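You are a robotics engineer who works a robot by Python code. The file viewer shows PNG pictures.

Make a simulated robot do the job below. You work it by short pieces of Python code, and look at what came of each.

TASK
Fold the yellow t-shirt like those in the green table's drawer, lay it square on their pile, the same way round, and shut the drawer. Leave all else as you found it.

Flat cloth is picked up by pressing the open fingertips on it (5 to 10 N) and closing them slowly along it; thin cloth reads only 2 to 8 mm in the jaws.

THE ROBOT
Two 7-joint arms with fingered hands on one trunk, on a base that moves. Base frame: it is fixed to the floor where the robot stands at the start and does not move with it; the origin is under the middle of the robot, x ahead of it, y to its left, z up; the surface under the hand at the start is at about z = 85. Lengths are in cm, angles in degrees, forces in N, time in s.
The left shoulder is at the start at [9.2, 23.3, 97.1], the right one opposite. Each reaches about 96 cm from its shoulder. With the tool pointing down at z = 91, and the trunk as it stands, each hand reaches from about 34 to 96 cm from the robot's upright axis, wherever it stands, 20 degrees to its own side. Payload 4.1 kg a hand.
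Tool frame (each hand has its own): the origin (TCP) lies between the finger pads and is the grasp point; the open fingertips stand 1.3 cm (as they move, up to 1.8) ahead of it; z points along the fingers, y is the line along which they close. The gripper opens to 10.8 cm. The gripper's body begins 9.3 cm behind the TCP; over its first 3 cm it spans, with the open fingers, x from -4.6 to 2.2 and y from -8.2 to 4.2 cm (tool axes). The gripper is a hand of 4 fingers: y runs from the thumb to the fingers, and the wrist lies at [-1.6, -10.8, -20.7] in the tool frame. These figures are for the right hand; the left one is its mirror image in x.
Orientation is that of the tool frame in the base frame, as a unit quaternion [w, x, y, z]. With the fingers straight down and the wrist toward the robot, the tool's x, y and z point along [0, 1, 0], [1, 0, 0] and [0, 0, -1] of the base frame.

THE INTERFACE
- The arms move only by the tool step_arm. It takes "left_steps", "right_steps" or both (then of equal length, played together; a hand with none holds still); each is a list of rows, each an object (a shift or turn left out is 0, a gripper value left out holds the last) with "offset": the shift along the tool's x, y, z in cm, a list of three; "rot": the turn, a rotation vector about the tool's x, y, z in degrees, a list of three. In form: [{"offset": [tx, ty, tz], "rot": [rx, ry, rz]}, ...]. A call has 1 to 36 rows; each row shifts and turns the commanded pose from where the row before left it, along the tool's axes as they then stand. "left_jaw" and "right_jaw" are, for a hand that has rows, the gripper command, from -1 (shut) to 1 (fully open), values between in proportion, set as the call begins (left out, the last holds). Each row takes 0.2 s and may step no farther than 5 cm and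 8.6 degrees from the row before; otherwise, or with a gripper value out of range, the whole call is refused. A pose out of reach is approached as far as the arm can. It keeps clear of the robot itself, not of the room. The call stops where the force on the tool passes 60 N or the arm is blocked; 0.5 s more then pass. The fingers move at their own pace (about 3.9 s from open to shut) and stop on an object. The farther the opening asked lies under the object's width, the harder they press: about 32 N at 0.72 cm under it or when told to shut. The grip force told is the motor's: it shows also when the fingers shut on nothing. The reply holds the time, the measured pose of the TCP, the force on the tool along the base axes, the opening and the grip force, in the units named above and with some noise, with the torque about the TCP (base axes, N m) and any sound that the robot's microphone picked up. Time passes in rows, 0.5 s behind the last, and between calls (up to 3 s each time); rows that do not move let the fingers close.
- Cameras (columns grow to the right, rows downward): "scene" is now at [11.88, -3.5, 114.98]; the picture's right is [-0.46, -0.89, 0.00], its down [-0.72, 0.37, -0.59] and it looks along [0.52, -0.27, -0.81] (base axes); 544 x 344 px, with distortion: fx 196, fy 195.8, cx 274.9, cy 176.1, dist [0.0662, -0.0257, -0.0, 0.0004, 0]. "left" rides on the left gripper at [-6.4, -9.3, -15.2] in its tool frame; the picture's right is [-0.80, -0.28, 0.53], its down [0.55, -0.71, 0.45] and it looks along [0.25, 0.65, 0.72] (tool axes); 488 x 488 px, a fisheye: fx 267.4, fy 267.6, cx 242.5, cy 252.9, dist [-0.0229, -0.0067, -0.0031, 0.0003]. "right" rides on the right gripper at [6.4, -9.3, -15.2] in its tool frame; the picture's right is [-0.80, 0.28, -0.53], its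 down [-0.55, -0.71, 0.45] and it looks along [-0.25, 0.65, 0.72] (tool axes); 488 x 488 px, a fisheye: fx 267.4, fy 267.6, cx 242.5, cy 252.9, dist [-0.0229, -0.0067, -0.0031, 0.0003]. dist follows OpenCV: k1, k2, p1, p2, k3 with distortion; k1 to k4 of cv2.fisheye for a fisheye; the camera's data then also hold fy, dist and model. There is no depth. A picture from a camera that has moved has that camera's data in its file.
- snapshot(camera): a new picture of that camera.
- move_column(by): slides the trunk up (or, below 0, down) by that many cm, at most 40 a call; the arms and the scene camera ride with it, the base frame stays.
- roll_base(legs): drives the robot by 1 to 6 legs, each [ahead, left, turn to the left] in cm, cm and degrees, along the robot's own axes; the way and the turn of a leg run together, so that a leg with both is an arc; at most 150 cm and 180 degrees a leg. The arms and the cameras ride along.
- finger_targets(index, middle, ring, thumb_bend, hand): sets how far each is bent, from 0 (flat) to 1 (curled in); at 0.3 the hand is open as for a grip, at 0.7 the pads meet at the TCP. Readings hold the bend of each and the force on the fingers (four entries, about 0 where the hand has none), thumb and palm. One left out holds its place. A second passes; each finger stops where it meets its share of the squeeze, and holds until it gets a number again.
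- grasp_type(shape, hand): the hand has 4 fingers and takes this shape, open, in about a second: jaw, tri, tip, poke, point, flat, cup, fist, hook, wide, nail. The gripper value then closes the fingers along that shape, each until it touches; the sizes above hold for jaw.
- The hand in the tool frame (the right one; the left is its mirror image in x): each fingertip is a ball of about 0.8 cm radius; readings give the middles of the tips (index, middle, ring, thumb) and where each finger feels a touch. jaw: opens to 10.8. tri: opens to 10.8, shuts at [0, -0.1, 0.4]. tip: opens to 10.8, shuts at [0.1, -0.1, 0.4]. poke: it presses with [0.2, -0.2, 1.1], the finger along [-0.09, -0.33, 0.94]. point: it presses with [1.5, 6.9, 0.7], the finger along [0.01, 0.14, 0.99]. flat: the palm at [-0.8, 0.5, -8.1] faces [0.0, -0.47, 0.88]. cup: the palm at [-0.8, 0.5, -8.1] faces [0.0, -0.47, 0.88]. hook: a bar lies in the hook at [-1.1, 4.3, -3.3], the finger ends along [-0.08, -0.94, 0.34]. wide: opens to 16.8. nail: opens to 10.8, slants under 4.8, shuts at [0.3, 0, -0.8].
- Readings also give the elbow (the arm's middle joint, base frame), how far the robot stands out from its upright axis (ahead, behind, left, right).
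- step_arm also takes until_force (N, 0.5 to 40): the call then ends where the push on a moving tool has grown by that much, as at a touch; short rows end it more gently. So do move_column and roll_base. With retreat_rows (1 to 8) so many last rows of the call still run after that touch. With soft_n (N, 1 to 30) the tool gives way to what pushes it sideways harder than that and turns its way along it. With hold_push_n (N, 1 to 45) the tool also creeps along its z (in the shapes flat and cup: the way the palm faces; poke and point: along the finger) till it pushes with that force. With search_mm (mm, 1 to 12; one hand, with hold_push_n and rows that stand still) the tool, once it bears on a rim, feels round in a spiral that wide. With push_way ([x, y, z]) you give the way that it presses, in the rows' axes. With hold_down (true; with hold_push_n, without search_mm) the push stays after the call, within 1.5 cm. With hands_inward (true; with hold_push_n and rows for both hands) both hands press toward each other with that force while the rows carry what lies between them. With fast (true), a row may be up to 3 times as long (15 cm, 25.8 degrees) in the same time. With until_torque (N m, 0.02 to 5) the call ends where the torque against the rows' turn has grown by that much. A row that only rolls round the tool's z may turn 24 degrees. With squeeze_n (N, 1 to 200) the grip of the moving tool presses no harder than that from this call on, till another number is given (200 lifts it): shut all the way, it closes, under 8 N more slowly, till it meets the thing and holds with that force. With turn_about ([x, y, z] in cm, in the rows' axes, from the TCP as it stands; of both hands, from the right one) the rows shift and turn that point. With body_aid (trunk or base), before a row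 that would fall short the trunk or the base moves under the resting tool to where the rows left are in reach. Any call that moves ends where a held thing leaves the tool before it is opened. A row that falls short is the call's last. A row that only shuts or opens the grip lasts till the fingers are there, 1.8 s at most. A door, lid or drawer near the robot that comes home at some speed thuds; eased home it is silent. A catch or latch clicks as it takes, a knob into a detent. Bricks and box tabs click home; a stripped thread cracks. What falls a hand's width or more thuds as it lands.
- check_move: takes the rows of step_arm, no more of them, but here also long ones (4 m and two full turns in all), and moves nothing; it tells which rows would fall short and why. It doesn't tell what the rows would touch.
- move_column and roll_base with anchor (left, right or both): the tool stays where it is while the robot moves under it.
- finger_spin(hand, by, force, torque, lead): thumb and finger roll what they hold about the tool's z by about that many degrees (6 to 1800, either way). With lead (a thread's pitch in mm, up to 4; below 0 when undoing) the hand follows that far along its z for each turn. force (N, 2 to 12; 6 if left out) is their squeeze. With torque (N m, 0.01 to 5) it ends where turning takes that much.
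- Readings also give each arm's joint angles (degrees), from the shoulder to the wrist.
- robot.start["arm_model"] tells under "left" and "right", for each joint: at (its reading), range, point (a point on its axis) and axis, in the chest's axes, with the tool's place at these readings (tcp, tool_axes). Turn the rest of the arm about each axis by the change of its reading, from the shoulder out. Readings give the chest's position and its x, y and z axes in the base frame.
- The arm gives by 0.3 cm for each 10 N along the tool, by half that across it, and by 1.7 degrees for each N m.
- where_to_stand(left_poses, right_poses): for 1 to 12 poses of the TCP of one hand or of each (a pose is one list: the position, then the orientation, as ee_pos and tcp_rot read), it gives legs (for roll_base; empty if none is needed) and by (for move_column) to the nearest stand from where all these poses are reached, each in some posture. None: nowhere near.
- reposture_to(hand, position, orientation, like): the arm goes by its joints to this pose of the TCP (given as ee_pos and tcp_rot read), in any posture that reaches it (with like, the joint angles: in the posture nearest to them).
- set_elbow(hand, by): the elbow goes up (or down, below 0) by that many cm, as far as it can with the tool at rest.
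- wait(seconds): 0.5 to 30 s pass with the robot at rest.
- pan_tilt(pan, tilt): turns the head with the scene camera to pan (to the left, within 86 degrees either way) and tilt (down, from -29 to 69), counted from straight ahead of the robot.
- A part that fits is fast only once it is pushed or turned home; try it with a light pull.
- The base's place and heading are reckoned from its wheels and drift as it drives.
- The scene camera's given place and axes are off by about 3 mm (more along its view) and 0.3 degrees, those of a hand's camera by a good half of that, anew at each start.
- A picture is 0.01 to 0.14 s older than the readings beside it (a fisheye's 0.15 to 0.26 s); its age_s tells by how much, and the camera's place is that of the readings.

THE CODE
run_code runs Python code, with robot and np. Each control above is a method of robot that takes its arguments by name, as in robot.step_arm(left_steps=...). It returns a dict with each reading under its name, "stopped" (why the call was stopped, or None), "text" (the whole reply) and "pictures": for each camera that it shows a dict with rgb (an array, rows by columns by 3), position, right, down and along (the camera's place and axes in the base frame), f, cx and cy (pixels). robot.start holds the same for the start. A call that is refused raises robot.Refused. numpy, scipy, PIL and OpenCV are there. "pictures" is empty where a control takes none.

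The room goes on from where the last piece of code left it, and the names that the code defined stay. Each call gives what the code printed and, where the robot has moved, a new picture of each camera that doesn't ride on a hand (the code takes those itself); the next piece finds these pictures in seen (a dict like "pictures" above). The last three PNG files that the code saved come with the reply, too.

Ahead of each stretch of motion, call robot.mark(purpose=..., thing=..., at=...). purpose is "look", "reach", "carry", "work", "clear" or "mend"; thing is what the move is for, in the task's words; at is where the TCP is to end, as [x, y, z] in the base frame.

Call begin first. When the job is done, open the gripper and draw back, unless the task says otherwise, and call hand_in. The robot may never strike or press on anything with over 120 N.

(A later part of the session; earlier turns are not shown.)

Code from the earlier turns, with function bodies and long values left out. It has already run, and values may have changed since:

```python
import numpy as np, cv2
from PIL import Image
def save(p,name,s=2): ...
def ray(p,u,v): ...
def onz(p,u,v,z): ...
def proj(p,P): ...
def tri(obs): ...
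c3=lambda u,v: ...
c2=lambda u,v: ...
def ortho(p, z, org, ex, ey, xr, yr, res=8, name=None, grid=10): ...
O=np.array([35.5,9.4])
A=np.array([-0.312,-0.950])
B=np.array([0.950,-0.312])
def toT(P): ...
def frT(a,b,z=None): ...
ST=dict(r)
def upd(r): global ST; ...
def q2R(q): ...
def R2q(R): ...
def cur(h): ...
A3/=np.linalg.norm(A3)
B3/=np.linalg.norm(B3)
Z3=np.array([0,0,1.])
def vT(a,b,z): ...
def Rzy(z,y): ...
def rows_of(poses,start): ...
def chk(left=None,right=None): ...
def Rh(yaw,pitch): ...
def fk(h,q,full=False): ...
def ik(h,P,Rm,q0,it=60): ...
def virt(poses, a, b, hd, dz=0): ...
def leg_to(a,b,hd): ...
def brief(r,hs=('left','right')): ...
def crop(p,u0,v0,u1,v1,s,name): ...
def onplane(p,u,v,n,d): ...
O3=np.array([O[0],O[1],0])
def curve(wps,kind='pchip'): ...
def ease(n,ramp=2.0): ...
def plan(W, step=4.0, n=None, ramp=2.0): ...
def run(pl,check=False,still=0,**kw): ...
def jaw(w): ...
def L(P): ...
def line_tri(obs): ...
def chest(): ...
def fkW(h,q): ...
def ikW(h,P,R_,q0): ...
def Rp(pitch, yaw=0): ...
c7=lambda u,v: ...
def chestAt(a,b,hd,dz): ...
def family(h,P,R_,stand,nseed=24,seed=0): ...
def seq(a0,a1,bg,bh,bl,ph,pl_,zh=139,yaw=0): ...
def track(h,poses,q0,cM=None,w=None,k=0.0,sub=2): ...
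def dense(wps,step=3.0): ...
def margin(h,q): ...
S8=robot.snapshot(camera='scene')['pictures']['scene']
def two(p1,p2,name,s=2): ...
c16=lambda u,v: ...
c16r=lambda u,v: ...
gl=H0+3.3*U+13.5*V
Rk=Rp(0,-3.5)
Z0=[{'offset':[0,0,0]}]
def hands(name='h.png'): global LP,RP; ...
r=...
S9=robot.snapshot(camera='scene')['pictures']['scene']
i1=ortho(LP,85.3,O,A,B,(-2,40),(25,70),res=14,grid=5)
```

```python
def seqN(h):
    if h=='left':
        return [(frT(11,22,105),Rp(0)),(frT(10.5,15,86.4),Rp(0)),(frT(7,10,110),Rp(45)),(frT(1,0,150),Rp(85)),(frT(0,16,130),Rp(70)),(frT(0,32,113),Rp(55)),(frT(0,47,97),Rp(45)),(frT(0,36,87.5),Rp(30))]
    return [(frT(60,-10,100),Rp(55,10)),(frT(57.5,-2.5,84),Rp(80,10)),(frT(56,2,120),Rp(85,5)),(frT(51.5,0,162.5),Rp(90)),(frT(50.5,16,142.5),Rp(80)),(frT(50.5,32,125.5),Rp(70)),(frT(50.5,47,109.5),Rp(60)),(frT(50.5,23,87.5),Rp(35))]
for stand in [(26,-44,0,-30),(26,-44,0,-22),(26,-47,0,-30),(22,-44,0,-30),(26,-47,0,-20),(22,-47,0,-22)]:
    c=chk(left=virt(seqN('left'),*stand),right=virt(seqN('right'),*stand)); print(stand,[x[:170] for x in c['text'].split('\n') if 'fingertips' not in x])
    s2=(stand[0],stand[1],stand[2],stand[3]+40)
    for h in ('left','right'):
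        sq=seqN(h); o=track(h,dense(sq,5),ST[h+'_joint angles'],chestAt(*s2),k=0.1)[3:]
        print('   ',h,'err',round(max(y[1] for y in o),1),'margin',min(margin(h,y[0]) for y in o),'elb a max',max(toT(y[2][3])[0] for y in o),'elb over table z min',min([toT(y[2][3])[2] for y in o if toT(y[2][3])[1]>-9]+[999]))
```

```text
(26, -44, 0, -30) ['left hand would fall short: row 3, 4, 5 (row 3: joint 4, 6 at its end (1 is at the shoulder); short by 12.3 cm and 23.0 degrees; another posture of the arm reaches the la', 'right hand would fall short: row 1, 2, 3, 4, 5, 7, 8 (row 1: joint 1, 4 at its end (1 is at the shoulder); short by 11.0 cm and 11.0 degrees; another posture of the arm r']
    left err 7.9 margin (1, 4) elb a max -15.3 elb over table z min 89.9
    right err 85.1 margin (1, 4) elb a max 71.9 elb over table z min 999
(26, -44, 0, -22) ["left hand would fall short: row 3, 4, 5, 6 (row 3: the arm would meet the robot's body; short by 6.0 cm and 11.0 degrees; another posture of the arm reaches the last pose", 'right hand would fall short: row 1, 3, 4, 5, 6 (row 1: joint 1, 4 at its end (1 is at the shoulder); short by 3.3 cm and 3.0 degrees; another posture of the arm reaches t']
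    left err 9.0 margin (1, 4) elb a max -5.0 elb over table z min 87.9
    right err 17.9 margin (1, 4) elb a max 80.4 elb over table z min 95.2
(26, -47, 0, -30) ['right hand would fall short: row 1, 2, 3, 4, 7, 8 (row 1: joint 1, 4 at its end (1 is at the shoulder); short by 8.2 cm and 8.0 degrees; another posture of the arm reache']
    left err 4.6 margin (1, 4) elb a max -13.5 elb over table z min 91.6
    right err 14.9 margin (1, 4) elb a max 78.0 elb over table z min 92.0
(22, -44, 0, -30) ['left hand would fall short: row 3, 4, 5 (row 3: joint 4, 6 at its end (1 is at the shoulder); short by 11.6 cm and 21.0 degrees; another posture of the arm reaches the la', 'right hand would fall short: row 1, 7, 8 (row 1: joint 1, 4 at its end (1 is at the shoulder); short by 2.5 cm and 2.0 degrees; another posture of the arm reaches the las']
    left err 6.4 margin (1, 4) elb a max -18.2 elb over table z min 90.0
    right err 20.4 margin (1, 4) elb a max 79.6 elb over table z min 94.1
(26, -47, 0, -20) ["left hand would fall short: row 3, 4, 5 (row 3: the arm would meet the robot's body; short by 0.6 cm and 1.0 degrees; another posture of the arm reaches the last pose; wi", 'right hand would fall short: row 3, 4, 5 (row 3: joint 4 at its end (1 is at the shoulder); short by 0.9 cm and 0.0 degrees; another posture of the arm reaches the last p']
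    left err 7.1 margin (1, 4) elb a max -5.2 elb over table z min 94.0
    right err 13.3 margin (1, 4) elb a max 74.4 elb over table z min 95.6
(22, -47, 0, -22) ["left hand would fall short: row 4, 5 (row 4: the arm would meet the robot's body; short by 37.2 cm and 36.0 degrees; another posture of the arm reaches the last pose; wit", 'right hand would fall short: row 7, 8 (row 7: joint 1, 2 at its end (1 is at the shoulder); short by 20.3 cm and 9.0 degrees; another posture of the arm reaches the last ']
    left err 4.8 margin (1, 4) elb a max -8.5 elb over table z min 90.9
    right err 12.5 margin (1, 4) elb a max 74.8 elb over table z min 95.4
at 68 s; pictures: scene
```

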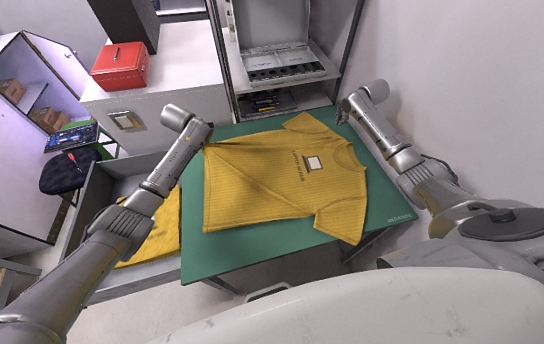

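```python
robot.mark(purpose='look',thing="floor behind the robot",at=L(cur('left')[0]))
r=upd(robot.pan_tilt(pan=85,tilt=45))
S10=robot.snapshot(camera='scene')['pictures']['scene']; save(S10,'a.png',2)
ortho(S10,0,O,A,B,(-150,100),(-200,50),res=3,name='o1.png',grid=20);
```

```text
at 70 s; pictures: scene, a.png, o1.png
```

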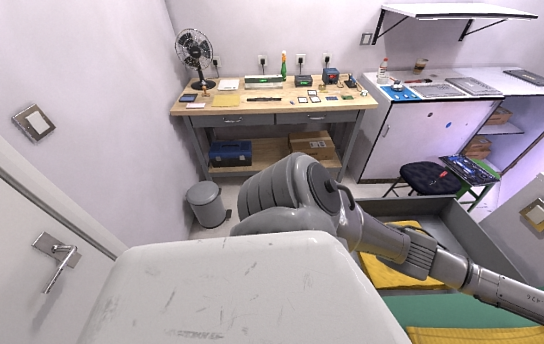

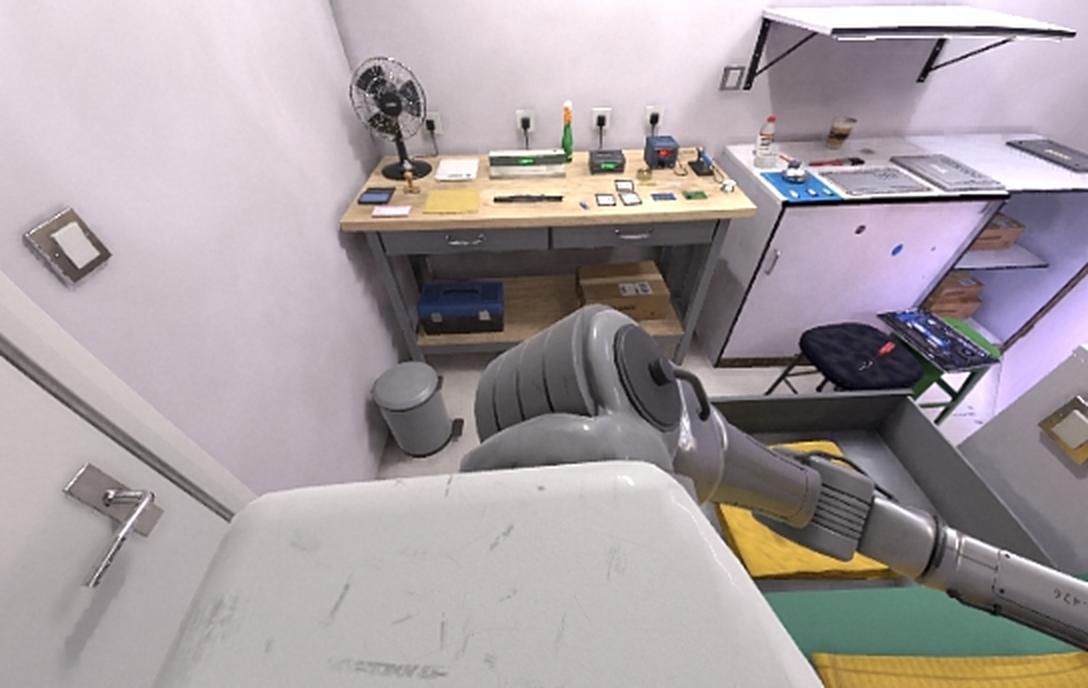

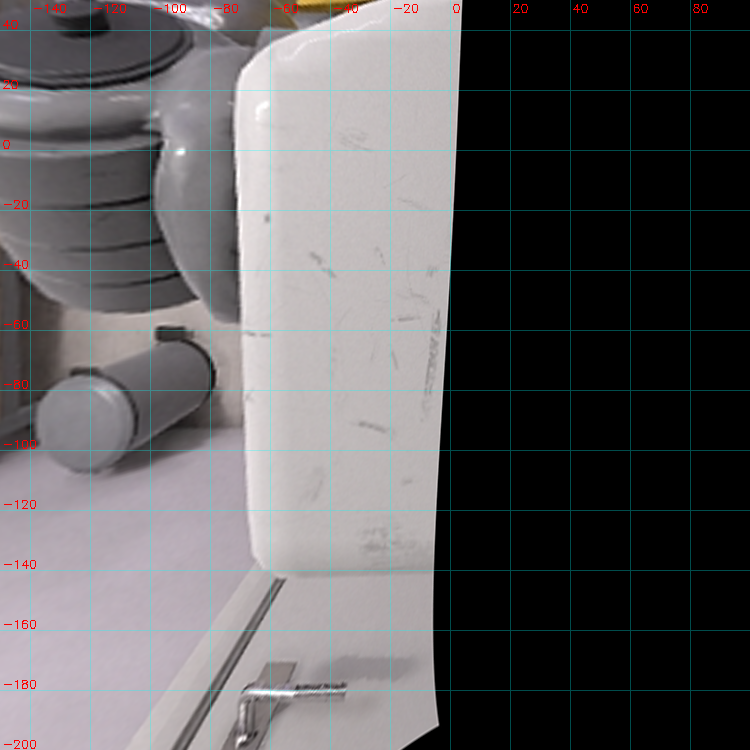

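```python
print('door',[toT(onplane(S10,*c2(*uv),B3,O3@B3+b_)) for uv,b_ in [((150,497),-87),((90,585),-87),((68,247),-93)]])
print('floor line',[toT(onz(S10,*c2(*uv),0)) for uv in [(376,478),(388,430),(420,362)]])
def seqN(h):
    if h=='left':
        return [(frT(11,22,103),Rp(0)),(frT(10.5,15,86.4),Rp(0)),(frT(8,16,110),Rp(30)),(frT(4,10,132),Rp(55)),(frT(1,0,148),Rp(70)),(frT(0,16,130),Rp(70)),(frT(0,32,113),Rp(65)),(frT(0,44,99),Rp(65)),(frT(0,36,87.5),Rp(30))]
    return [(frT(60,2,98),Rp(30,10)),(frT(59,-10,87),Rp(65,10)),(frT(57.5,-2.5,84),Rp(75,10)),(frT(56,12,112),Rp(75,5)),(frT(51.5,0,160.5),Rp(85)),(frT(50.5,16,142.5),Rp(80)),(frT(50.5,32,125.5),Rp(70)),(frT(50.5,44,111.5),Rp(65)),(frT(50.5,23,87.5),Rp(35))]
for stand in [(26,-54,0,-25),(26,-54,0,-18),(26,-54,0,-10),(22,-54,0,-20),(24,-52,0,-20)]:
    c=chk(left=virt(seqN('left'),*stand),right=virt(seqN('right'),*stand)); print(stand,[x[:170] for x in c['text'].split('\n') if 'fingertips' not in x])
    s2=(stand[0],stand[1],stand[2],stand[3]+40)
    for h in ('left','right'):
        sq=seqN(h); o=track(h,dense(sq,5),ST[h+'_joint angles'],chestAt(*s2),k=0.1)[3:]
        print('   ',h,'err',round(max(y[1] for y in o),1),'margin',min(margin(h,y[0]) for y in o),'elb a max',max(toT(y[2][3])[0] for y in o),'elb b min',min(toT(y[2][3])[1] for y in o),'elb over table z min',min([toT(y[2][3])[2] for y in o if toT(y[2][3])[1]>-9]+[999]))
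```

```text
door [array([-18.4, -87. ,  91.6]), array([ -5.1, -87. ,  91.8]), array([-43.4, -93. , 123.9])]
floor line [array([-69.6, -92. ,   0. ]), array([-93.6, -93. ,   0. ]), array([-137.4,  -86.4,    0. ])]
(26, -54, 0, -25) ['every row is in reach']
    left err 0.0 margin (13, 4) elb a max 4.3 elb b min -17.5 elb over table z min 999
    right err 4.6 margin (1, 4) elb a max 63.8 elb b min -65.4 elb over table z min 106.5
(26, -54, 0, -18) ['every row is in reach']
    left err 0.0 margin (5, 4) elb a max 6.9 elb b min -19.4 elb over table z min 999
    right err 0.0 margin (3, 4) elb a max 65.8 elb b min -66.6 elb over table z min 109.3
(26, -54, 0, -10) ['every row is in reach']
    left err 1.8 margin (1, 4) elb a max 7.4 elb b min -23.0 elb over table z min 999
    right err 0.0 margin (1, 4) elb a max 66.2 elb b min -65.5 elb over table z min 117.4
(22, -54, 0, -20) ['every row is in reach']
    left err 0.0 margin (8, 4) elb a max 6.4 elb b min -17.3 elb over table z min 999
    right err 0.0 margin (3, 4) elb a max 65.6 elb b min -66.6 elb over table z min 113.2
(24, -52, 0, -20) ['every row is in reach']
    left err 0.0 margin (5, 4) elb a max 6.3 elb b min -16.8 elb over table z min 999
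    right err 0.7 margin (1, 4) elb a max 65.8 elb b min -66.6 elb over table z min 102.8
at 70 s; pictures: scene
```

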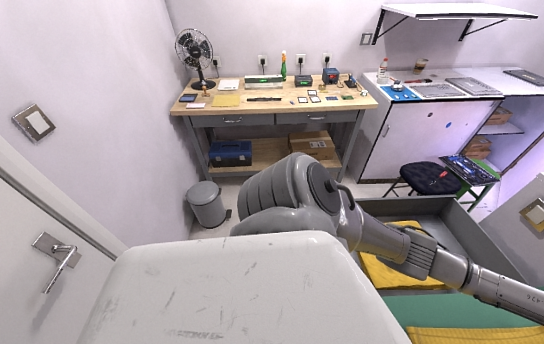

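```python
robot.mark(purpose='mend',thing="yellow t-shirt",at=L(frT(12.3,49.4,87.5)))
r=upd(robot.pan_tilt(pan=-8,tilt=42))
r=run(plan({'left':[(frT(12.3,49.4,87.4),Rk)]},step=3))
r=upd(robot.step_arm(left_steps=Z0,left_jaw=jaw(6))); brief(r,('left',))
robot.mark(purpose='reach',thing="yellow t-shirt",at=L(frT(10.5,15,86.5)))
pl=plan({'left':[(frT(12,48,100),Rk),(frT(10,44,118),Rp(0))],'right':[(frT(70,43,103),Rp(5,0)),(frT(60,30,117),Rp(25,8))]},step=4.5)
print(run(pl,check=True).split('\n')[0])
r=run(pl,right_jaw=jaw(7)); brief(r)
lg=leg_to(25,-54,0); print(lg)
r=upd(robot.roll_base(legs=[lg])); brief(r); print(r['stands out'])
r=upd(robot.move_column(by=-18)); brief(r)
def scene(name='s.png',box=None,s=5):
    global SP
    SP=robot.snapshot(camera='scene')['pictures']['scene']
    if box: crop(SP,*box,s,name)
    else: save(SP,name,3)
scene(); hands()
```

```text
t 75.0 stopped None
left T [12.3 49.4 87.4] F [0.5, -0.1, 2.8] w 5.98 g 0.1 ff [0.0, 0.1, 0.0, 0.0, 0.0, 0.1] q [41.9, 10.7, -36.5, 63.1, 11.7, -59.3, 37.5] elb [ -2.8   6.7 108.3]
base T [ 24.2 -27.7] 2.2 chest z 134.88 {}
every row is in reach
t 77.5 stopped None
left T [ 10.   44.1 118. ] F [1.5, -0.9, 0.6] w 5.95 g 0.0 ff [0.0, 0.1, 0.0, 0.0, 0.0, 0.0] q [53.7, 18.4, -24.3, 99.2, 21.6, -105.1, 39.8] elb [ -6.7  12.3 116.2]
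right T [ 60.   29.9 117. ] F [1.0, -1.0, 1.0] w 7.14 g 0.1 ff [0.0, 0.1, 0.0, 0.0, 0.1, 0.0] q [6.5, 44.9, 5.1, 138.8, 31.5, -75.5, 27.5] elb [ 74.5 -11.8 108.6]
base T [ 24.2 -27.7] 2.2 chest z 134.96 {}
[-26.348224274793175, -0.32942221113985576, -2.1812689773589433]
t 83.8 stopped stopped in leg 1: the robot was blocked (the scanner: something stands in the base's way); the commanded pose is now the measured one
left T [ 13.7  19.2 118. ] F [0.7, -0.1, 2.3] w 5.95 g 0.1 ff [0.0, 0.0, 0.0, 0.0, 0.0, 0.0] q [53.7, 18.4, -24.3, 99.2, 21.6, -105.1, 39.7] elb [ -4.1 -12.  116.2]
right T [ 63.1   3.3 117. ] F [-0.8, 0.6, 1.0] w 7.14 g 0.2 ff [0.1, 0.0, 0.0, 0.1, 0.0, 0.0] q [6.6, 44.9, 5.1, 138.7, 31.7, -75.5, 27.5] elb [ 76.2 -39.  108.6]
base T [ 25.2 -53.1] 0.1 chest z 134.96 {}
[80.0, 29.0, 36.0, 60.0]
t 86.5 stopped None
left T [ 13.7  19.2 100.1] F [0.5, -0.1, 0.4] w 5.95 g 0.0 ff [0.0, 0.1, 0.0, 0.0, 0.1, 0.0] q [53.7, 18.4, -24.3, 99.0, 21.5, -105.0, 39.7] elb [ -4.  -11.9  98.3]
right T [63.1  3.2 99.1] F [-0.9, -0.1, 1.3] w 7.14 g 0.0 ff [0.0, 0.0, 0.1, 0.0, 0.0, 0.0] q [6.6, 44.9, 5.0, 138.7, 31.6, -75.5, 27.5] elb [ 76.1 -38.9  90.7]
base T [ 25.2 -53.1] 0.1 chest z 117.01 {}
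at 87 s; pictures: scene, s.png, h.png
```

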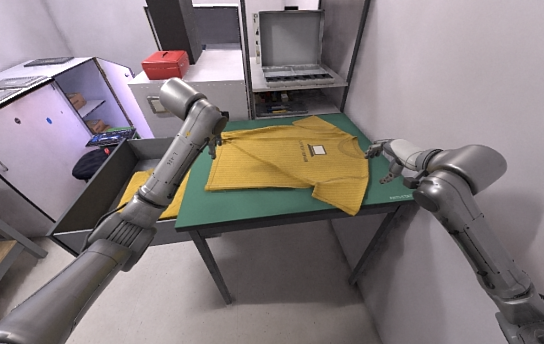

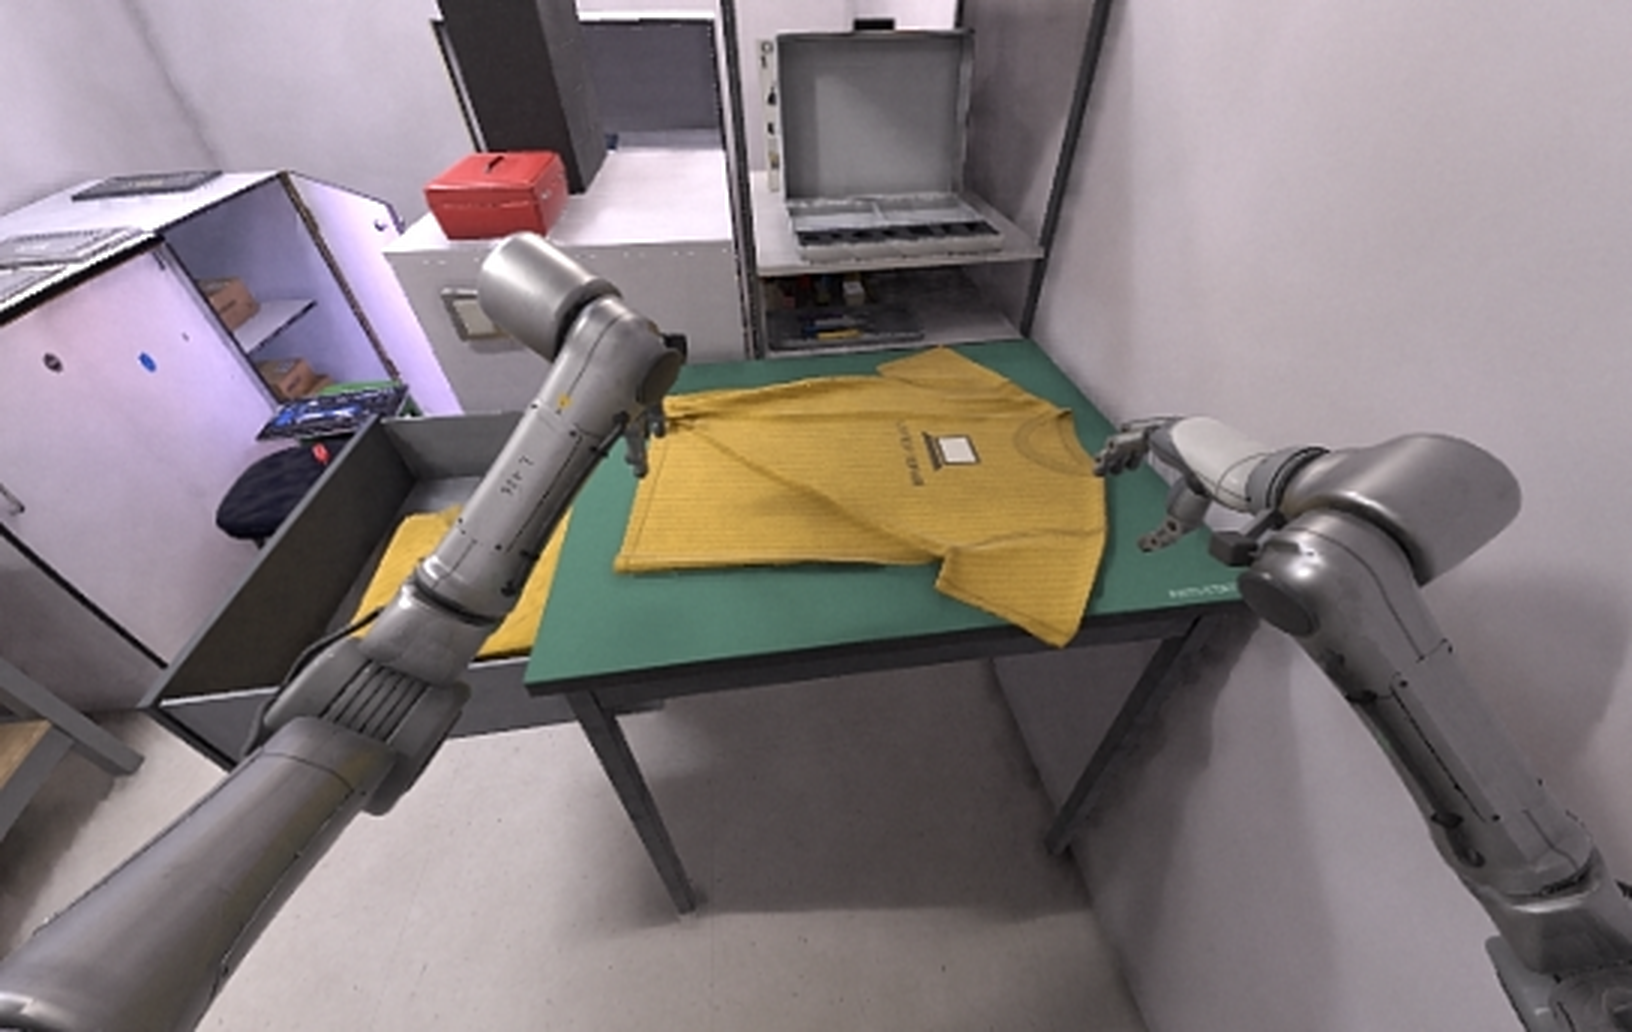

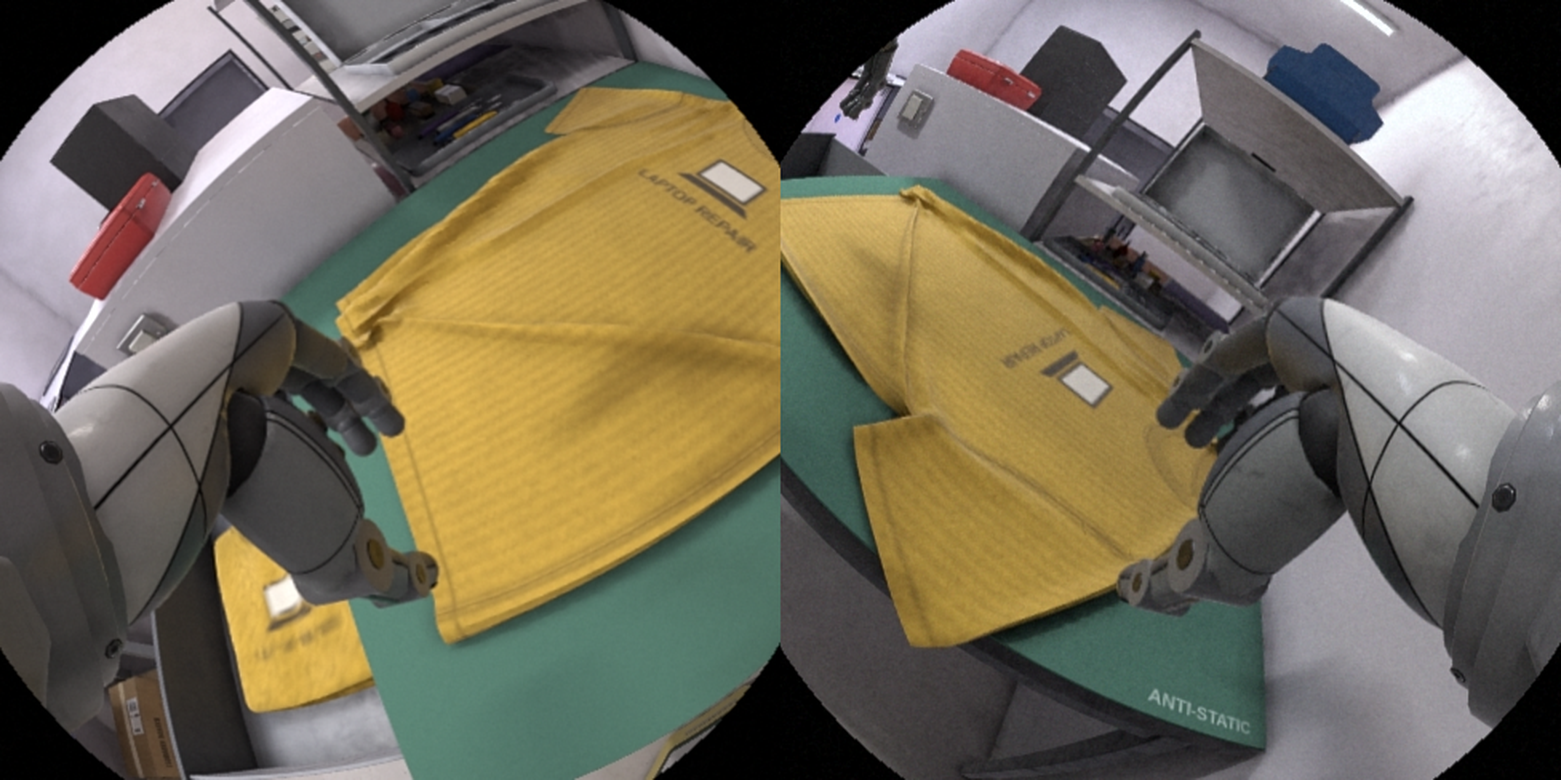

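```python
print('wall',[toT(onz(SP,*c3(*uv),0)) for uv in [(995,670),(1080,870),(1138,1020)]])
for n,o in dict(tip=[(SP,*c3(1062,647)),(RP,*c16r(912,645))],cuffL=[(SP,*c3(935,589)),(RP,*c16r(853,427))],hemN=[(SP,*c3(615,571)),(LP,*c16(444,642))],tblNR=[(S8,*c3(1255,655)),(RP,*c16r(1266,749))]).items():
    X,e=tri(o); print(n,toT(X),e)
i1=ortho(LP,85.5,O,A,B,(-2,28),(-5,30),res=20,grid=5); i2=ortho(RP,85.2,O,A,B,(42,76),(-10,25),res=20,grid=5)
Image.fromarray(np.hstack([i1,i2])).save('o1.png')
print(r['text'])
```

```text
wall [array([85.7, 48.2,  0. ]), array([85.8, -1.4,  0. ]), array([ 84.8, -25.5,   0. ])]
tip [57.6 -3.4 85.2] [0.25, 0.25]
cuffL [45.8  5.5 86.5] [0.18, 0.18]
hemN [ 7.3 14.5 85.8] [0.38, 0.38]
tblNR [82.5 -0.5 87.1] [0.28, 0.28]
t: 86.5
left_ee_pos: [49.45, -9.62, 100.06]
left_tcp_rot: [0.0, 0.82, 0.572, 0.001]
left_wrist_force: [0.5, -0.1, 0.4]
left_moment: [0.01, 0.03, 0.07]
left_width: 5.95
left_grip_force: 0.0
left_shape: jaw
left_bend: [0.48, 0.48, 0.48, 0.48]
left_finger forces: [0.0, 0.1, 0.0, 0.0, 0.1, 0.0]
left_fingertips: [[-0.82, 3.89, 0.45], [1.06, 3.83, 0.44], [2.79, 3.74, 0.02], [0.44, -3.83, 0.31]]
left_joint angles: [53.7, 18.4, -24.3, 99.0, 21.5, -105.0, 39.7]
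left_elbow: [25.4, 16.9, 98.3]
right_ee_pos: [18.88, -51.53, 99.07]
right_tcp_rot: [0.169, 0.76, 0.612, 0.135]
right_wrist_force: [-0.9, -0.1, 1.3]
right_moment: [0.07, 0.05, 0.05]
right_width: 7.14
right_grip_force: 0.0
right_shape: jaw
right_bend: [0.44, 0.44, 0.44, 0.43]
right_finger forces: [0.0, 0.0, 0.1, 0.0, 0.0, 0.0]
right_fingertips: [[0.8, 4.34, 0.4], [-0.93, 4.18, 0.4], [-2.8, 4.23, 0.13], [-0.43, -4.31, 0.27]]
right_joint angles: [6.6, 44.9, 5.0, 138.7, 31.6, -75.5, 27.5]
right_elbow: [-25.2, -50.8, 90.7]
trunk travel left (down, up): [-67.7, 26.3]
robot x, y, heading: [-22.82, 2.06, -18.1]
stands out: [80.0, 29.0, 36.0, 60.0]
chest position: [-22.59, 1.8, 117.01]
chest axes: [[0.9503, -0.3112, -0.0034], [0.3112, 0.9503, 0.0011], [0.0029, -0.0021, 1.0]]
head pan, tilt: [-8.0, 42.0]
stops so far: 1
at 87 s; pictures: o1.png
```

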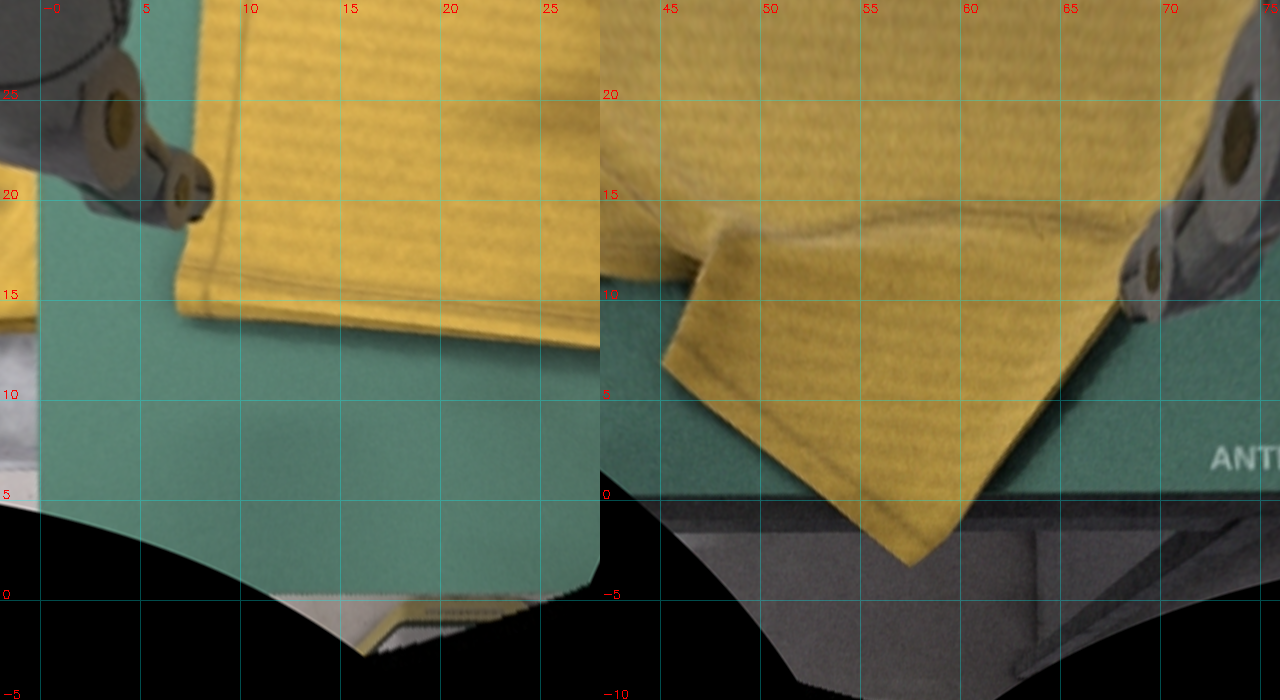

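```python
robot.mark(purpose='reach',thing="yellow t-shirt",at=L(frT(57.4,-1,85.6)))
r=upd(robot.set_elbow(hand='right',by=-7)); brief(r,('right',)); print(r['stands out'])
pl=plan({'left':[(frT(11.5,17.8,93),Rp(0,-2)),(frT(10.3,17.0,87.6),Rp(0,-3.5))],'right':[(frT(59.5,-6.5,93),Rp(52,3)),(frT(57.4,-6.8,86.4),Rp(70,0))]},step=4)
print(run(pl,check=True))
o=track('right',pl['right'],ST['right_joint angles'],k=0.1); print([tuple(toT(y[2][3]).tolist()) for y in o])
```

```text
t 87.7 stopped None
right T [63.   3.3 99. ] F [0.1, 0.2, 0.8] w 7.14 g 0.0 ff [0.0, 0.0, 0.0, 0.0, 0.0, 0.0] q [16.1, 20.9, 17.7, 138.6, 28.4, -93.7, 4.6] elb [ 63.  -32.2  83.8]
base T [ 25.2 -53.1] 0.1 chest z 116.96 {}
[80.0, 29.0, 36.0, 46.0]
every row is in reach
left fingertips at the last pose, as now bent (base frame): [[51.6, -7.9, 87.2], [52.3, -6.2, 87.2], [53.0, -4.5, 87.6], [45.0, -3.9, 87.3]]
right fingertips at the last pose, as now bent (base frame): [[13.1, -42.9, 90.2], [12.5, -44.6, 90.1], [11.7, -46.1, 90.3], [9.8, -43.2, 82.2]]
[(62.9, -34.6, 82.9), (61.4, -39.6, 81.2), (57.8, -47.6, 79.6), (53.9, -54.6, 79.8), (51.3, -59.0, 80.8), (51.2, -62.3, 82.1), (53.3, -63.6, 82.9), (54.8, -63.8, 83.2)]
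at 88 s; pictures: scene
```

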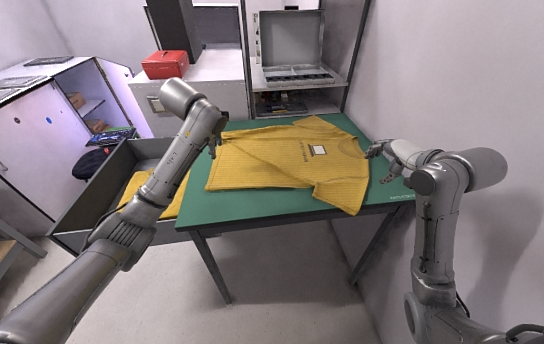

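```python
r=run(pl,left_jaw=jaw(5)); brief(r); print(r['stands out'])
hands(); scene(box=(170,100,430,260),s=5)
```

```text
t 89.2 stopped stopped in row 4 (right hand): the arm was blocked (forearm on something outside); the commanded pose is now the measured one
left T [13.3 18.6 98.3] F [-1.7, -0.7, -0.9] w 4.93 g 0.0 ff [0.1, 0.0, 0.0, 0.0, 0.0, 0.1] q [51.3, 18.6, -24.7, 100.2, 20.6, -103.9, 39.6] elb [ -4.5 -12.8  96.9]
right T [62.3 -0.6 98.1] F [-0.8, 0.3, 3.1] w 7.14 g 0.0 ff [0.1, 0.1, 0.0, 0.0, 0.1, 0.0] q [-6.0, 48.2, 0.7, 144.4, 16.8, -61.2, 37.4] elb [ 77.8 -46.8  91.4]
base T [ 25.2 -53.1] -0.0 chest z 117.0 {}
[79.0, 29.0, 37.0, 61.0]
at 89 s; hardest press of base, trunk or arm so far: 38 N; pictures: scene, h.png, s.png
```

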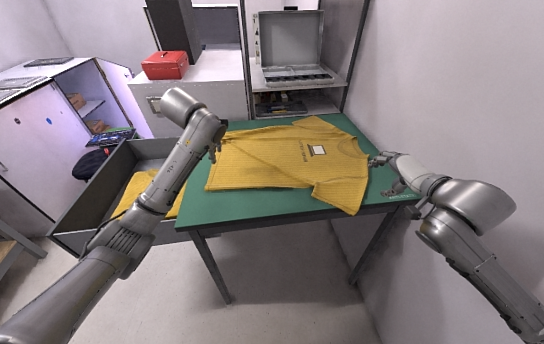

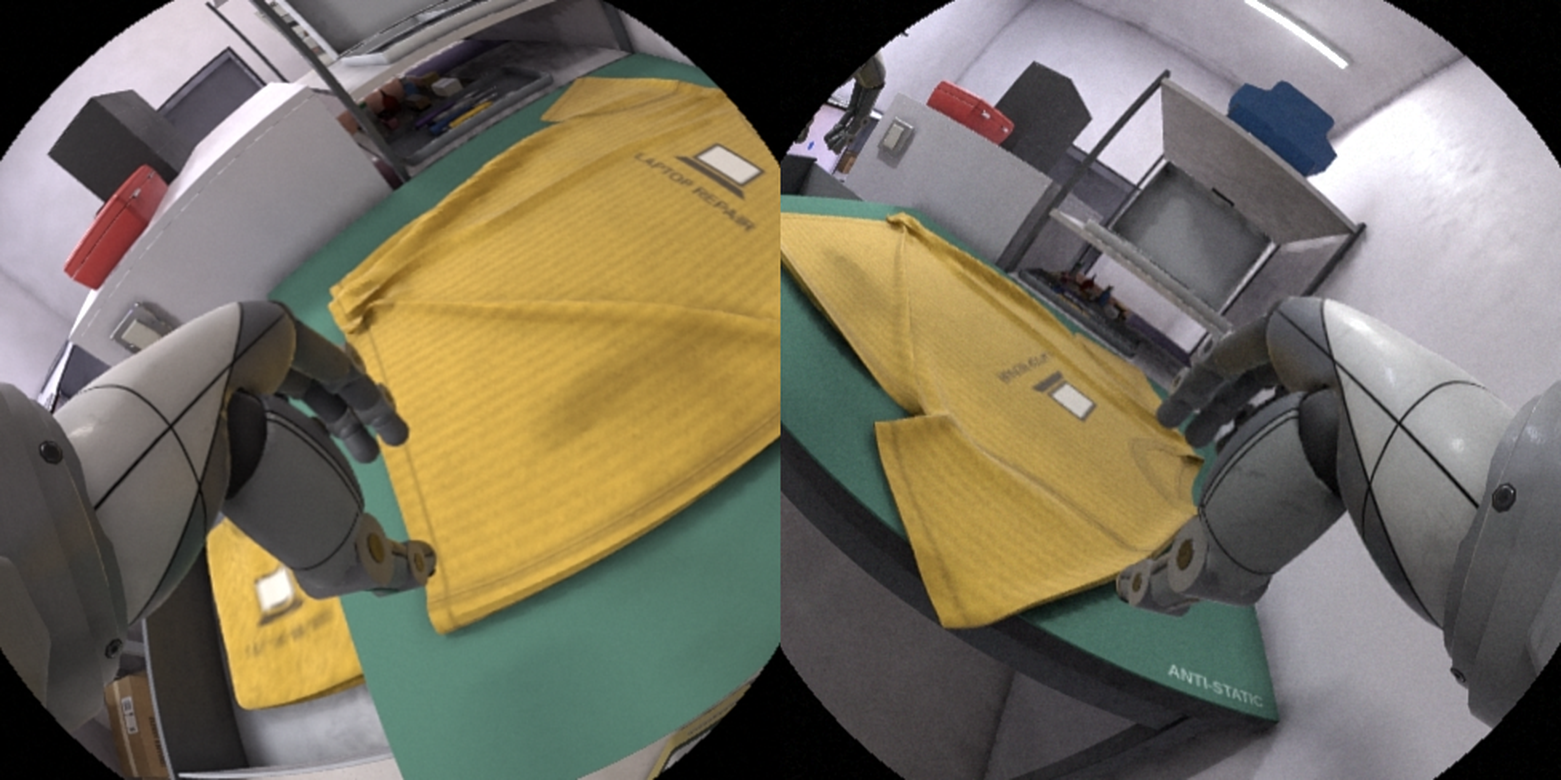

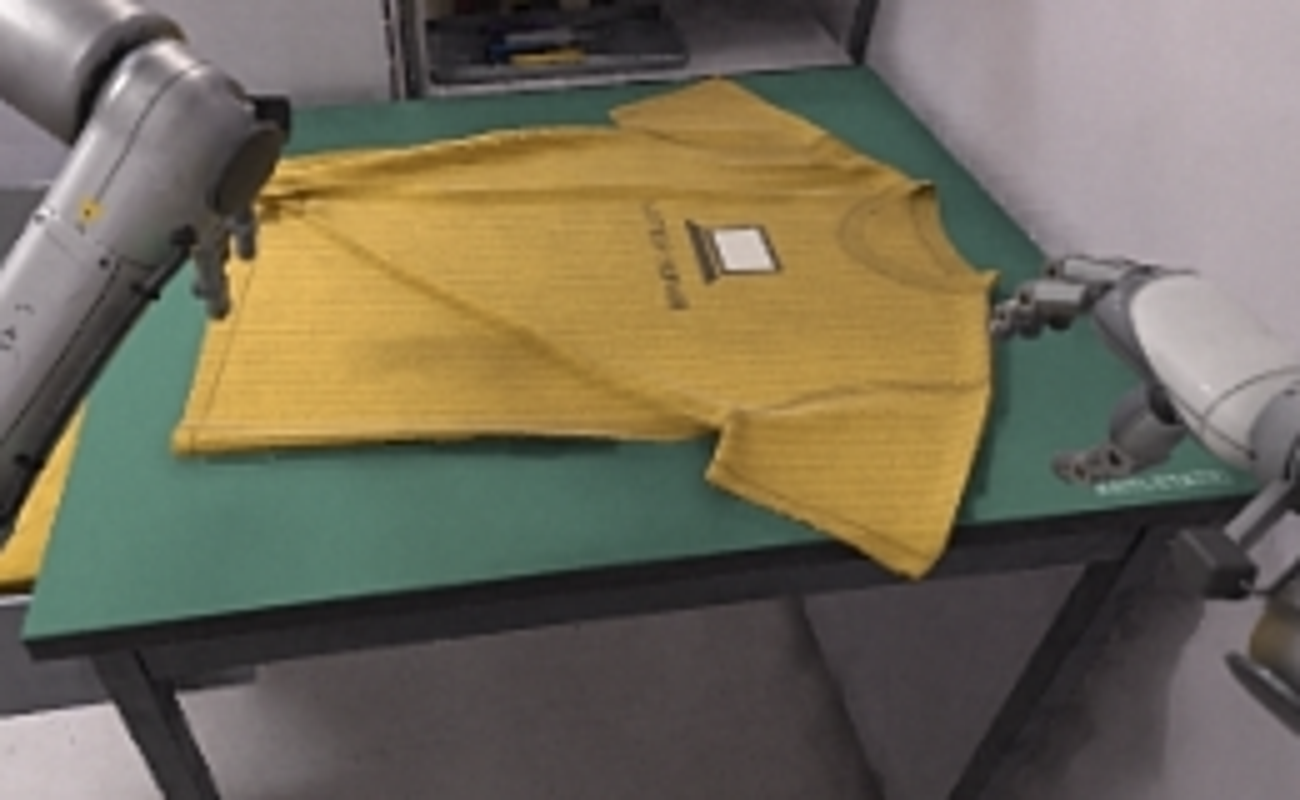

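```python
robot.mark(purpose='mend',thing="right arm clear of the wall",at=L(cur('right')[0]-12*A3))
lg=leg_to(13,-52.5,0); print(lg)
r=upd(robot.roll_base(legs=[lg])); brief(r); print(r['stands out'])
pl=plan({'left':[(frT(8,18,94),Rp(0,-2)),(frT(10.3,17.0,87.6),Rp(0,-3.5))],'right':[(frT(57,-5.5,93),Rp(48,0)),(frT(57.4,-6.8,86.4),Rp(68,0))]},step=4)
print(run(pl,check=True))
o=track('right',pl['right'],ST['right_joint angles'],k=0.1); print([(toT(y[2][3]).tolist(),round(y[0][3])) for y in o])
c=chk(left=seqN('left')[1:],right=seqN('right')[1:]); print(c['text'])
for h in ('left','right'):
    o=track(h,dense([cur(h)]+seqN(h)[1:],5),ST[h+'_joint angles'],k=0.1); print(h,[int(y[0][3]) for y in o],[int(y[0][5]) for y in o])
```

```text
[0.632925800760252, 12.197163082425948, 0.018731022641055972]
t 91.2 stopped None
left T [ 0.9 19.4 98.2] F [1.5, 0.8, 1.3] w 4.93 g 0.1 ff [0.1, 0.0, 0.0, 0.0, 0.0, 0.1] q [51.3, 18.6, -24.7, 100.1, 20.6, -103.8, 39.5] elb [-16.9 -12.3  96.9]
right T [49.9  0.1 98.1] F [-1.2, 0.2, 2.7] w 7.14 g 0.0 ff [0.1, 0.1, 0.0, 0.0, 0.1, 0.1] q [-6.0, 48.2, 0.8, 144.4, 16.9, -61.2, 37.4] elb [ 65.5 -46.   91.4]
base T [ 12.9 -52.4] 0.2 chest z 116.99 {}
[79.0, 29.0, 37.0, 61.0]
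every row is in reach
left fingertips at the last pose, as now bent (base frame): [[51.1, -7.5, 87.2], [51.9, -5.9, 87.2], [52.5, -4.3, 87.6], [45.5, -4.1, 87.3]]
right fingertips at the last pose, as now bent (base frame): [[13.3, -42.8, 90.2], [12.7, -44.5, 90.2], [11.9, -46.1, 90.3], [9.7, -43.0, 82.3]]
[([65.0, -48.8, 91.0], 143), ([63.2, -54.1, 90.3], 142), ([59.3, -59.3, 88.9], 139), ([55.0, -61.7, 87.0], 134), ([51.5, -62.7, 85.7], 127), ([49.9, -62.7, 85.0], 122), ([49.2, -62.4, 84.6], 119)]
every row is in reach
left fingertips at the last pose, as now bent (base frame): [[72.3, -3.5, 88.8], [72.9, -1.8, 88.8], [73.3, -0.1, 89.1], [67.2, -0.6, 85.6]]
right fingertips at the last pose, as now bent (base frame): [[45.4, -46.1, 89.6], [44.8, -47.8, 89.6], [44.2, -49.4, 89.9], [38.3, -45.1, 84.8]]
left [99, 100, 99, 98, 102, 107, 111, 114, 116, 120, 123, 126, 127, 129, 131, 133, 134, 134, 133, 131, 128, 124, 118, 112, 105, 97, 88, 77, 65, 50, 36, 45, 54, 60, 64] [-103, -101, -98, -96, -97, -98, -99, -100, -99, -101, -103, -104, -104, -105, -108, -110, -112, -109, -102, -94, -86, -78, -71, -64, -58, -51, -45, -37, -29, -24, -25, -21, -28, -37, -45]
right [143, 141, 136, 128, 118, 109, 107, 112, 116, 120, 121, 122, 122, 126, 129, 132, 133, 134, 133, 132, 130, 127, 123, 123, 122, 121, 119, 116, 112, 107, 101, 95, 88, 80, 71, 59, 58, 68, 76, 83, 88, 93, 96] [-60, -40, -18, 3, 23, 29, 29, 20, 11, 2, -5, -13, -20, -27, -33, -40, -45, -51, -56, -60, -63, -65, -66, -64, -60, -57, -53, -48, -45, -41, -37, -33, -28, -22, -16, -9, -9, -16, -22, -27, -32, -35, -38]
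at 91 s; hardest press of base, trunk or arm so far: 38 N; pictures: scene
```

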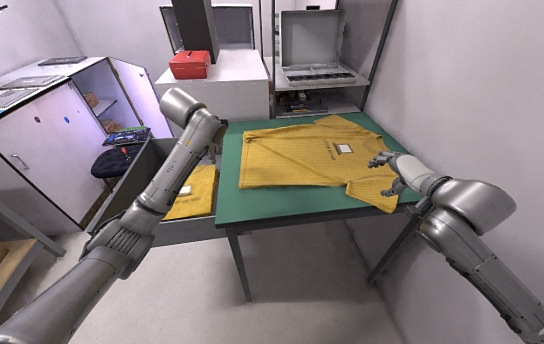

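```python
pl=plan({'left':[(frT(6,18.5,96),Rp(0,-1)),(frT(9.8,17.3,91),Rp(0,-3)),(frT(10.3,17.0,87.5),Rp(0,-3.5))],'right':[(frT(56,-2,95),Rp(40,4)),(frT(57.6,-6.2,90.5),Rp(56,0)),(frT(57.4,-6.5,86.3),Rp(68,0))]},step=4)
print(run(pl,check=True).split('\n')[0])
robot.mark(purpose='reach',thing="yellow t-shirt",at=L(frT(57.4,-1,85.6)))
r=run(pl); brief(r); print(r['stands out'])
hands()
i1=ortho(LP,85.5,O,A,B,(0,22),(5,27),res=25,grid=5); i2=ortho(RP,85.2,O,A,B,(45,67),(-8,14),res=25,grid=5)
Image.fromarray(np.hstack([i1,i2])).save('o1.png')
```

```text
every row is in reach
t 93.0 stopped None
left T [10.3 17.  87.4] F [-1.1, 1.1, 1.7] w 4.93 g 0.1 ff [0.0, 0.1, 0.1, 0.1, 0.0, 0.0] q [45.9, 13.1, -38.8, 95.7, 13.7, -93.6, 48.9] elb [-13.7 -15.   92.7]
right T [57.4 -6.5 86.3] F [-2.3, 1.8, 5.0] w 7.14 g 0.0 ff [0.1, 0.0, 0.0, 0.0, 0.0, 0.1] q [-29.5, 20.7, 5.8, 119.8, 11.7, 13.8, 11.6] elb [ 49.6 -62.6  84.9]
base T [ 12.9 -52.4] 0.2 chest z 117.03 {}
[77.0, 29.0, 34.0, 50.0]
at 93 s; hardest press of base, trunk or arm so far: 38 N; pictures: scene, h.png, o1.png
```

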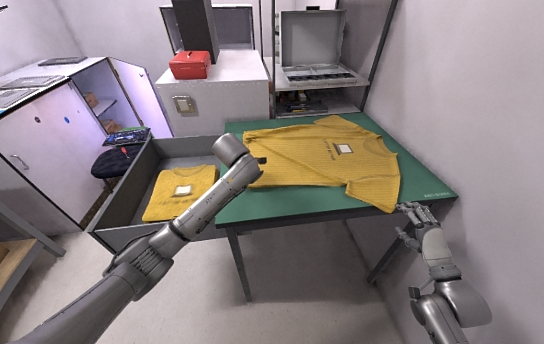

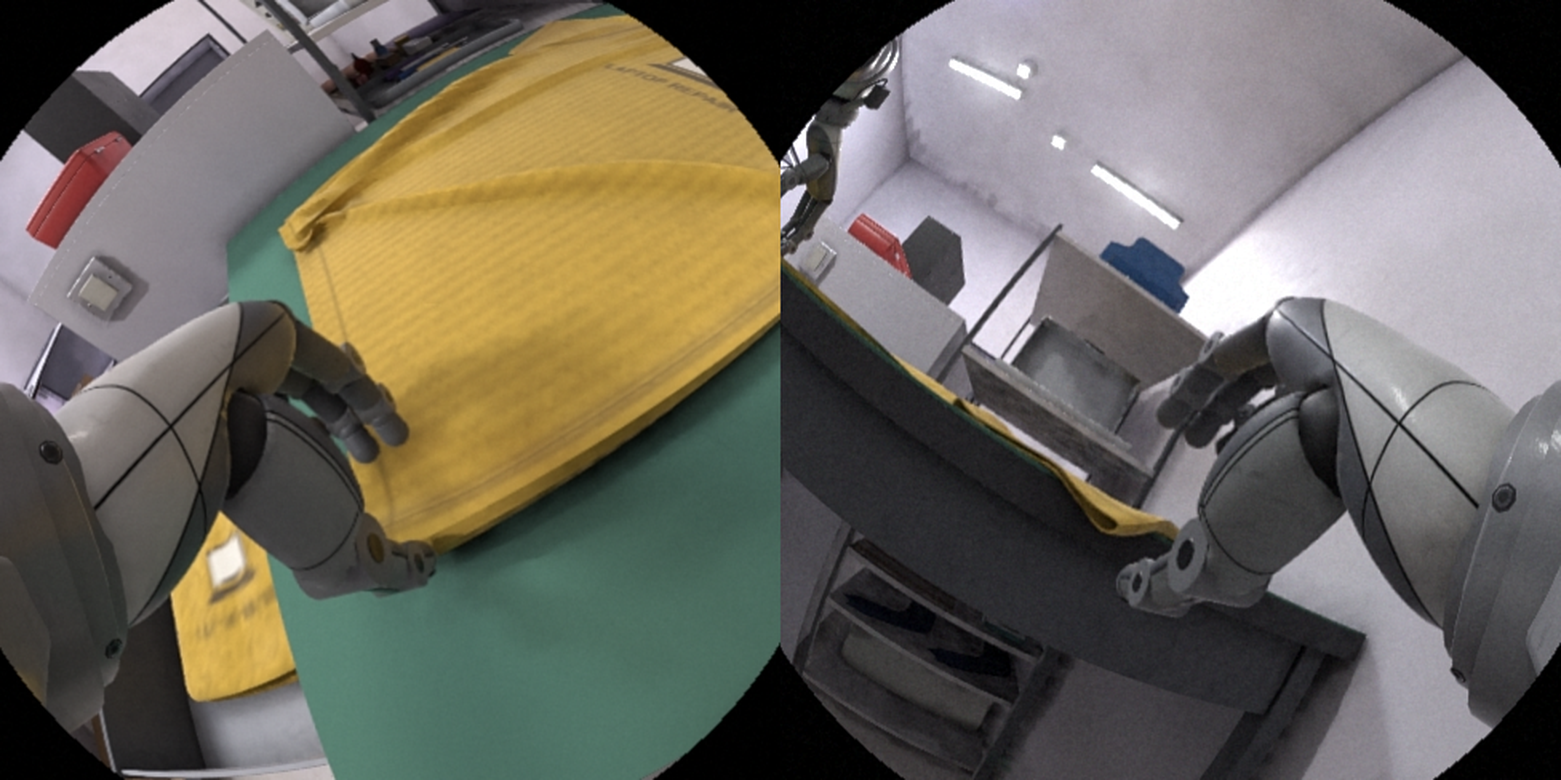

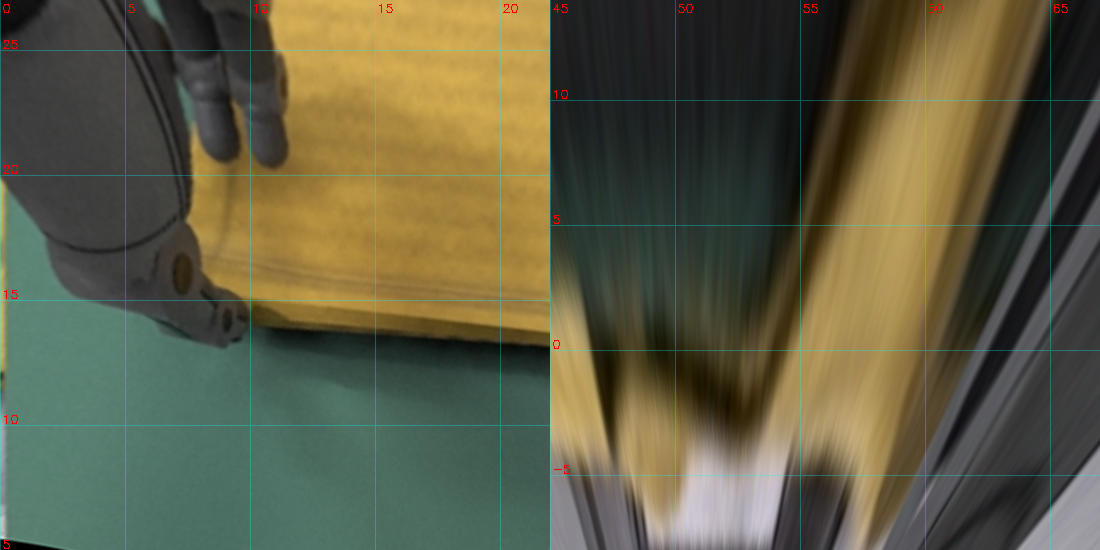

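```python
tip=toT(onplane(RP,*c16r(1108,527),B3,O3@B3-3.2)); print('tip',tip, 'edge',toT(onplane(RP,*c16r(1025,465),B3,O3@B3+0.3)))
aT=float(np.clip(tip[0]+0.0,56.5,58.2))
pl=plan({'right':[(frT(aT,-1.0,85.6),Rp(68,0))]},step=2.5)
r=run(pl,right_jaw=jaw(5)); brief(r,('right',))
r=upd(robot.step_arm(right_steps=Z0,right_jaw=-1)); brief(r,('right',)); print(r['right_fingertips'])
r=upd(robot.step_arm(left_steps=[{'offset':[0,0,0.4]}]*2+Z0*5,hold_push_n=7)); brief(r,('left',))
hands()
```

```text
tip [56.9 -3.2 83.9] edge [51.9  0.3 84.6]
t 94.3 stopped None
right T [56.9 -1.  85.7] F [-4.1, 1.5, 5.0] w 4.77 g 0.1 ff [0.0, 0.0, 0.1, 0.0, 0.0, 0.0] q [-21.3, 20.0, 4.9, 114.9, 11.5, 10.5, 10.4] elb [ 49.7 -57.2  82.7]
base T [ 12.9 -52.4] 0.2 chest z 117.03 {}
t 97.6 stopped None
right T [56.9 -1.  85.7] F [-3.8, 1.6, 7.1] w 0.0 g 31.9 ff [0.1, 0.0, 0.1, 0.0, 0.1, 0.0] q [-21.3, 20.0, 4.9, 114.9, 11.5, 10.5, 10.4] elb [ 49.7 -57.2  82.7]
base T [ 12.9 -52.4] 0.2 chest z 117.03 {}
[[0.87, 0.54, 0.49], [-0.8, 0.32, 0.59], [-2.66, 0.09, -0.05], [0.08, -0.89, 0.48]]
t 99.5 stopped None
left T [10.3 17.  86.4] F [0.1, 0.2, 5.7] w 4.96 g 0.0 ff [0.0, 0.0, 0.0, 0.0, 0.0, 0.0] q [45.1, 13.0, -39.3, 95.1, 12.9, -92.2, 49.0] elb [-13.8 -15.4  92.2]
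base T [ 12.9 -52.4] 0.2 chest z 117.03 {}
at 99 s; hardest press of base, trunk or arm so far: 38 N; pictures: scene, h.png
```

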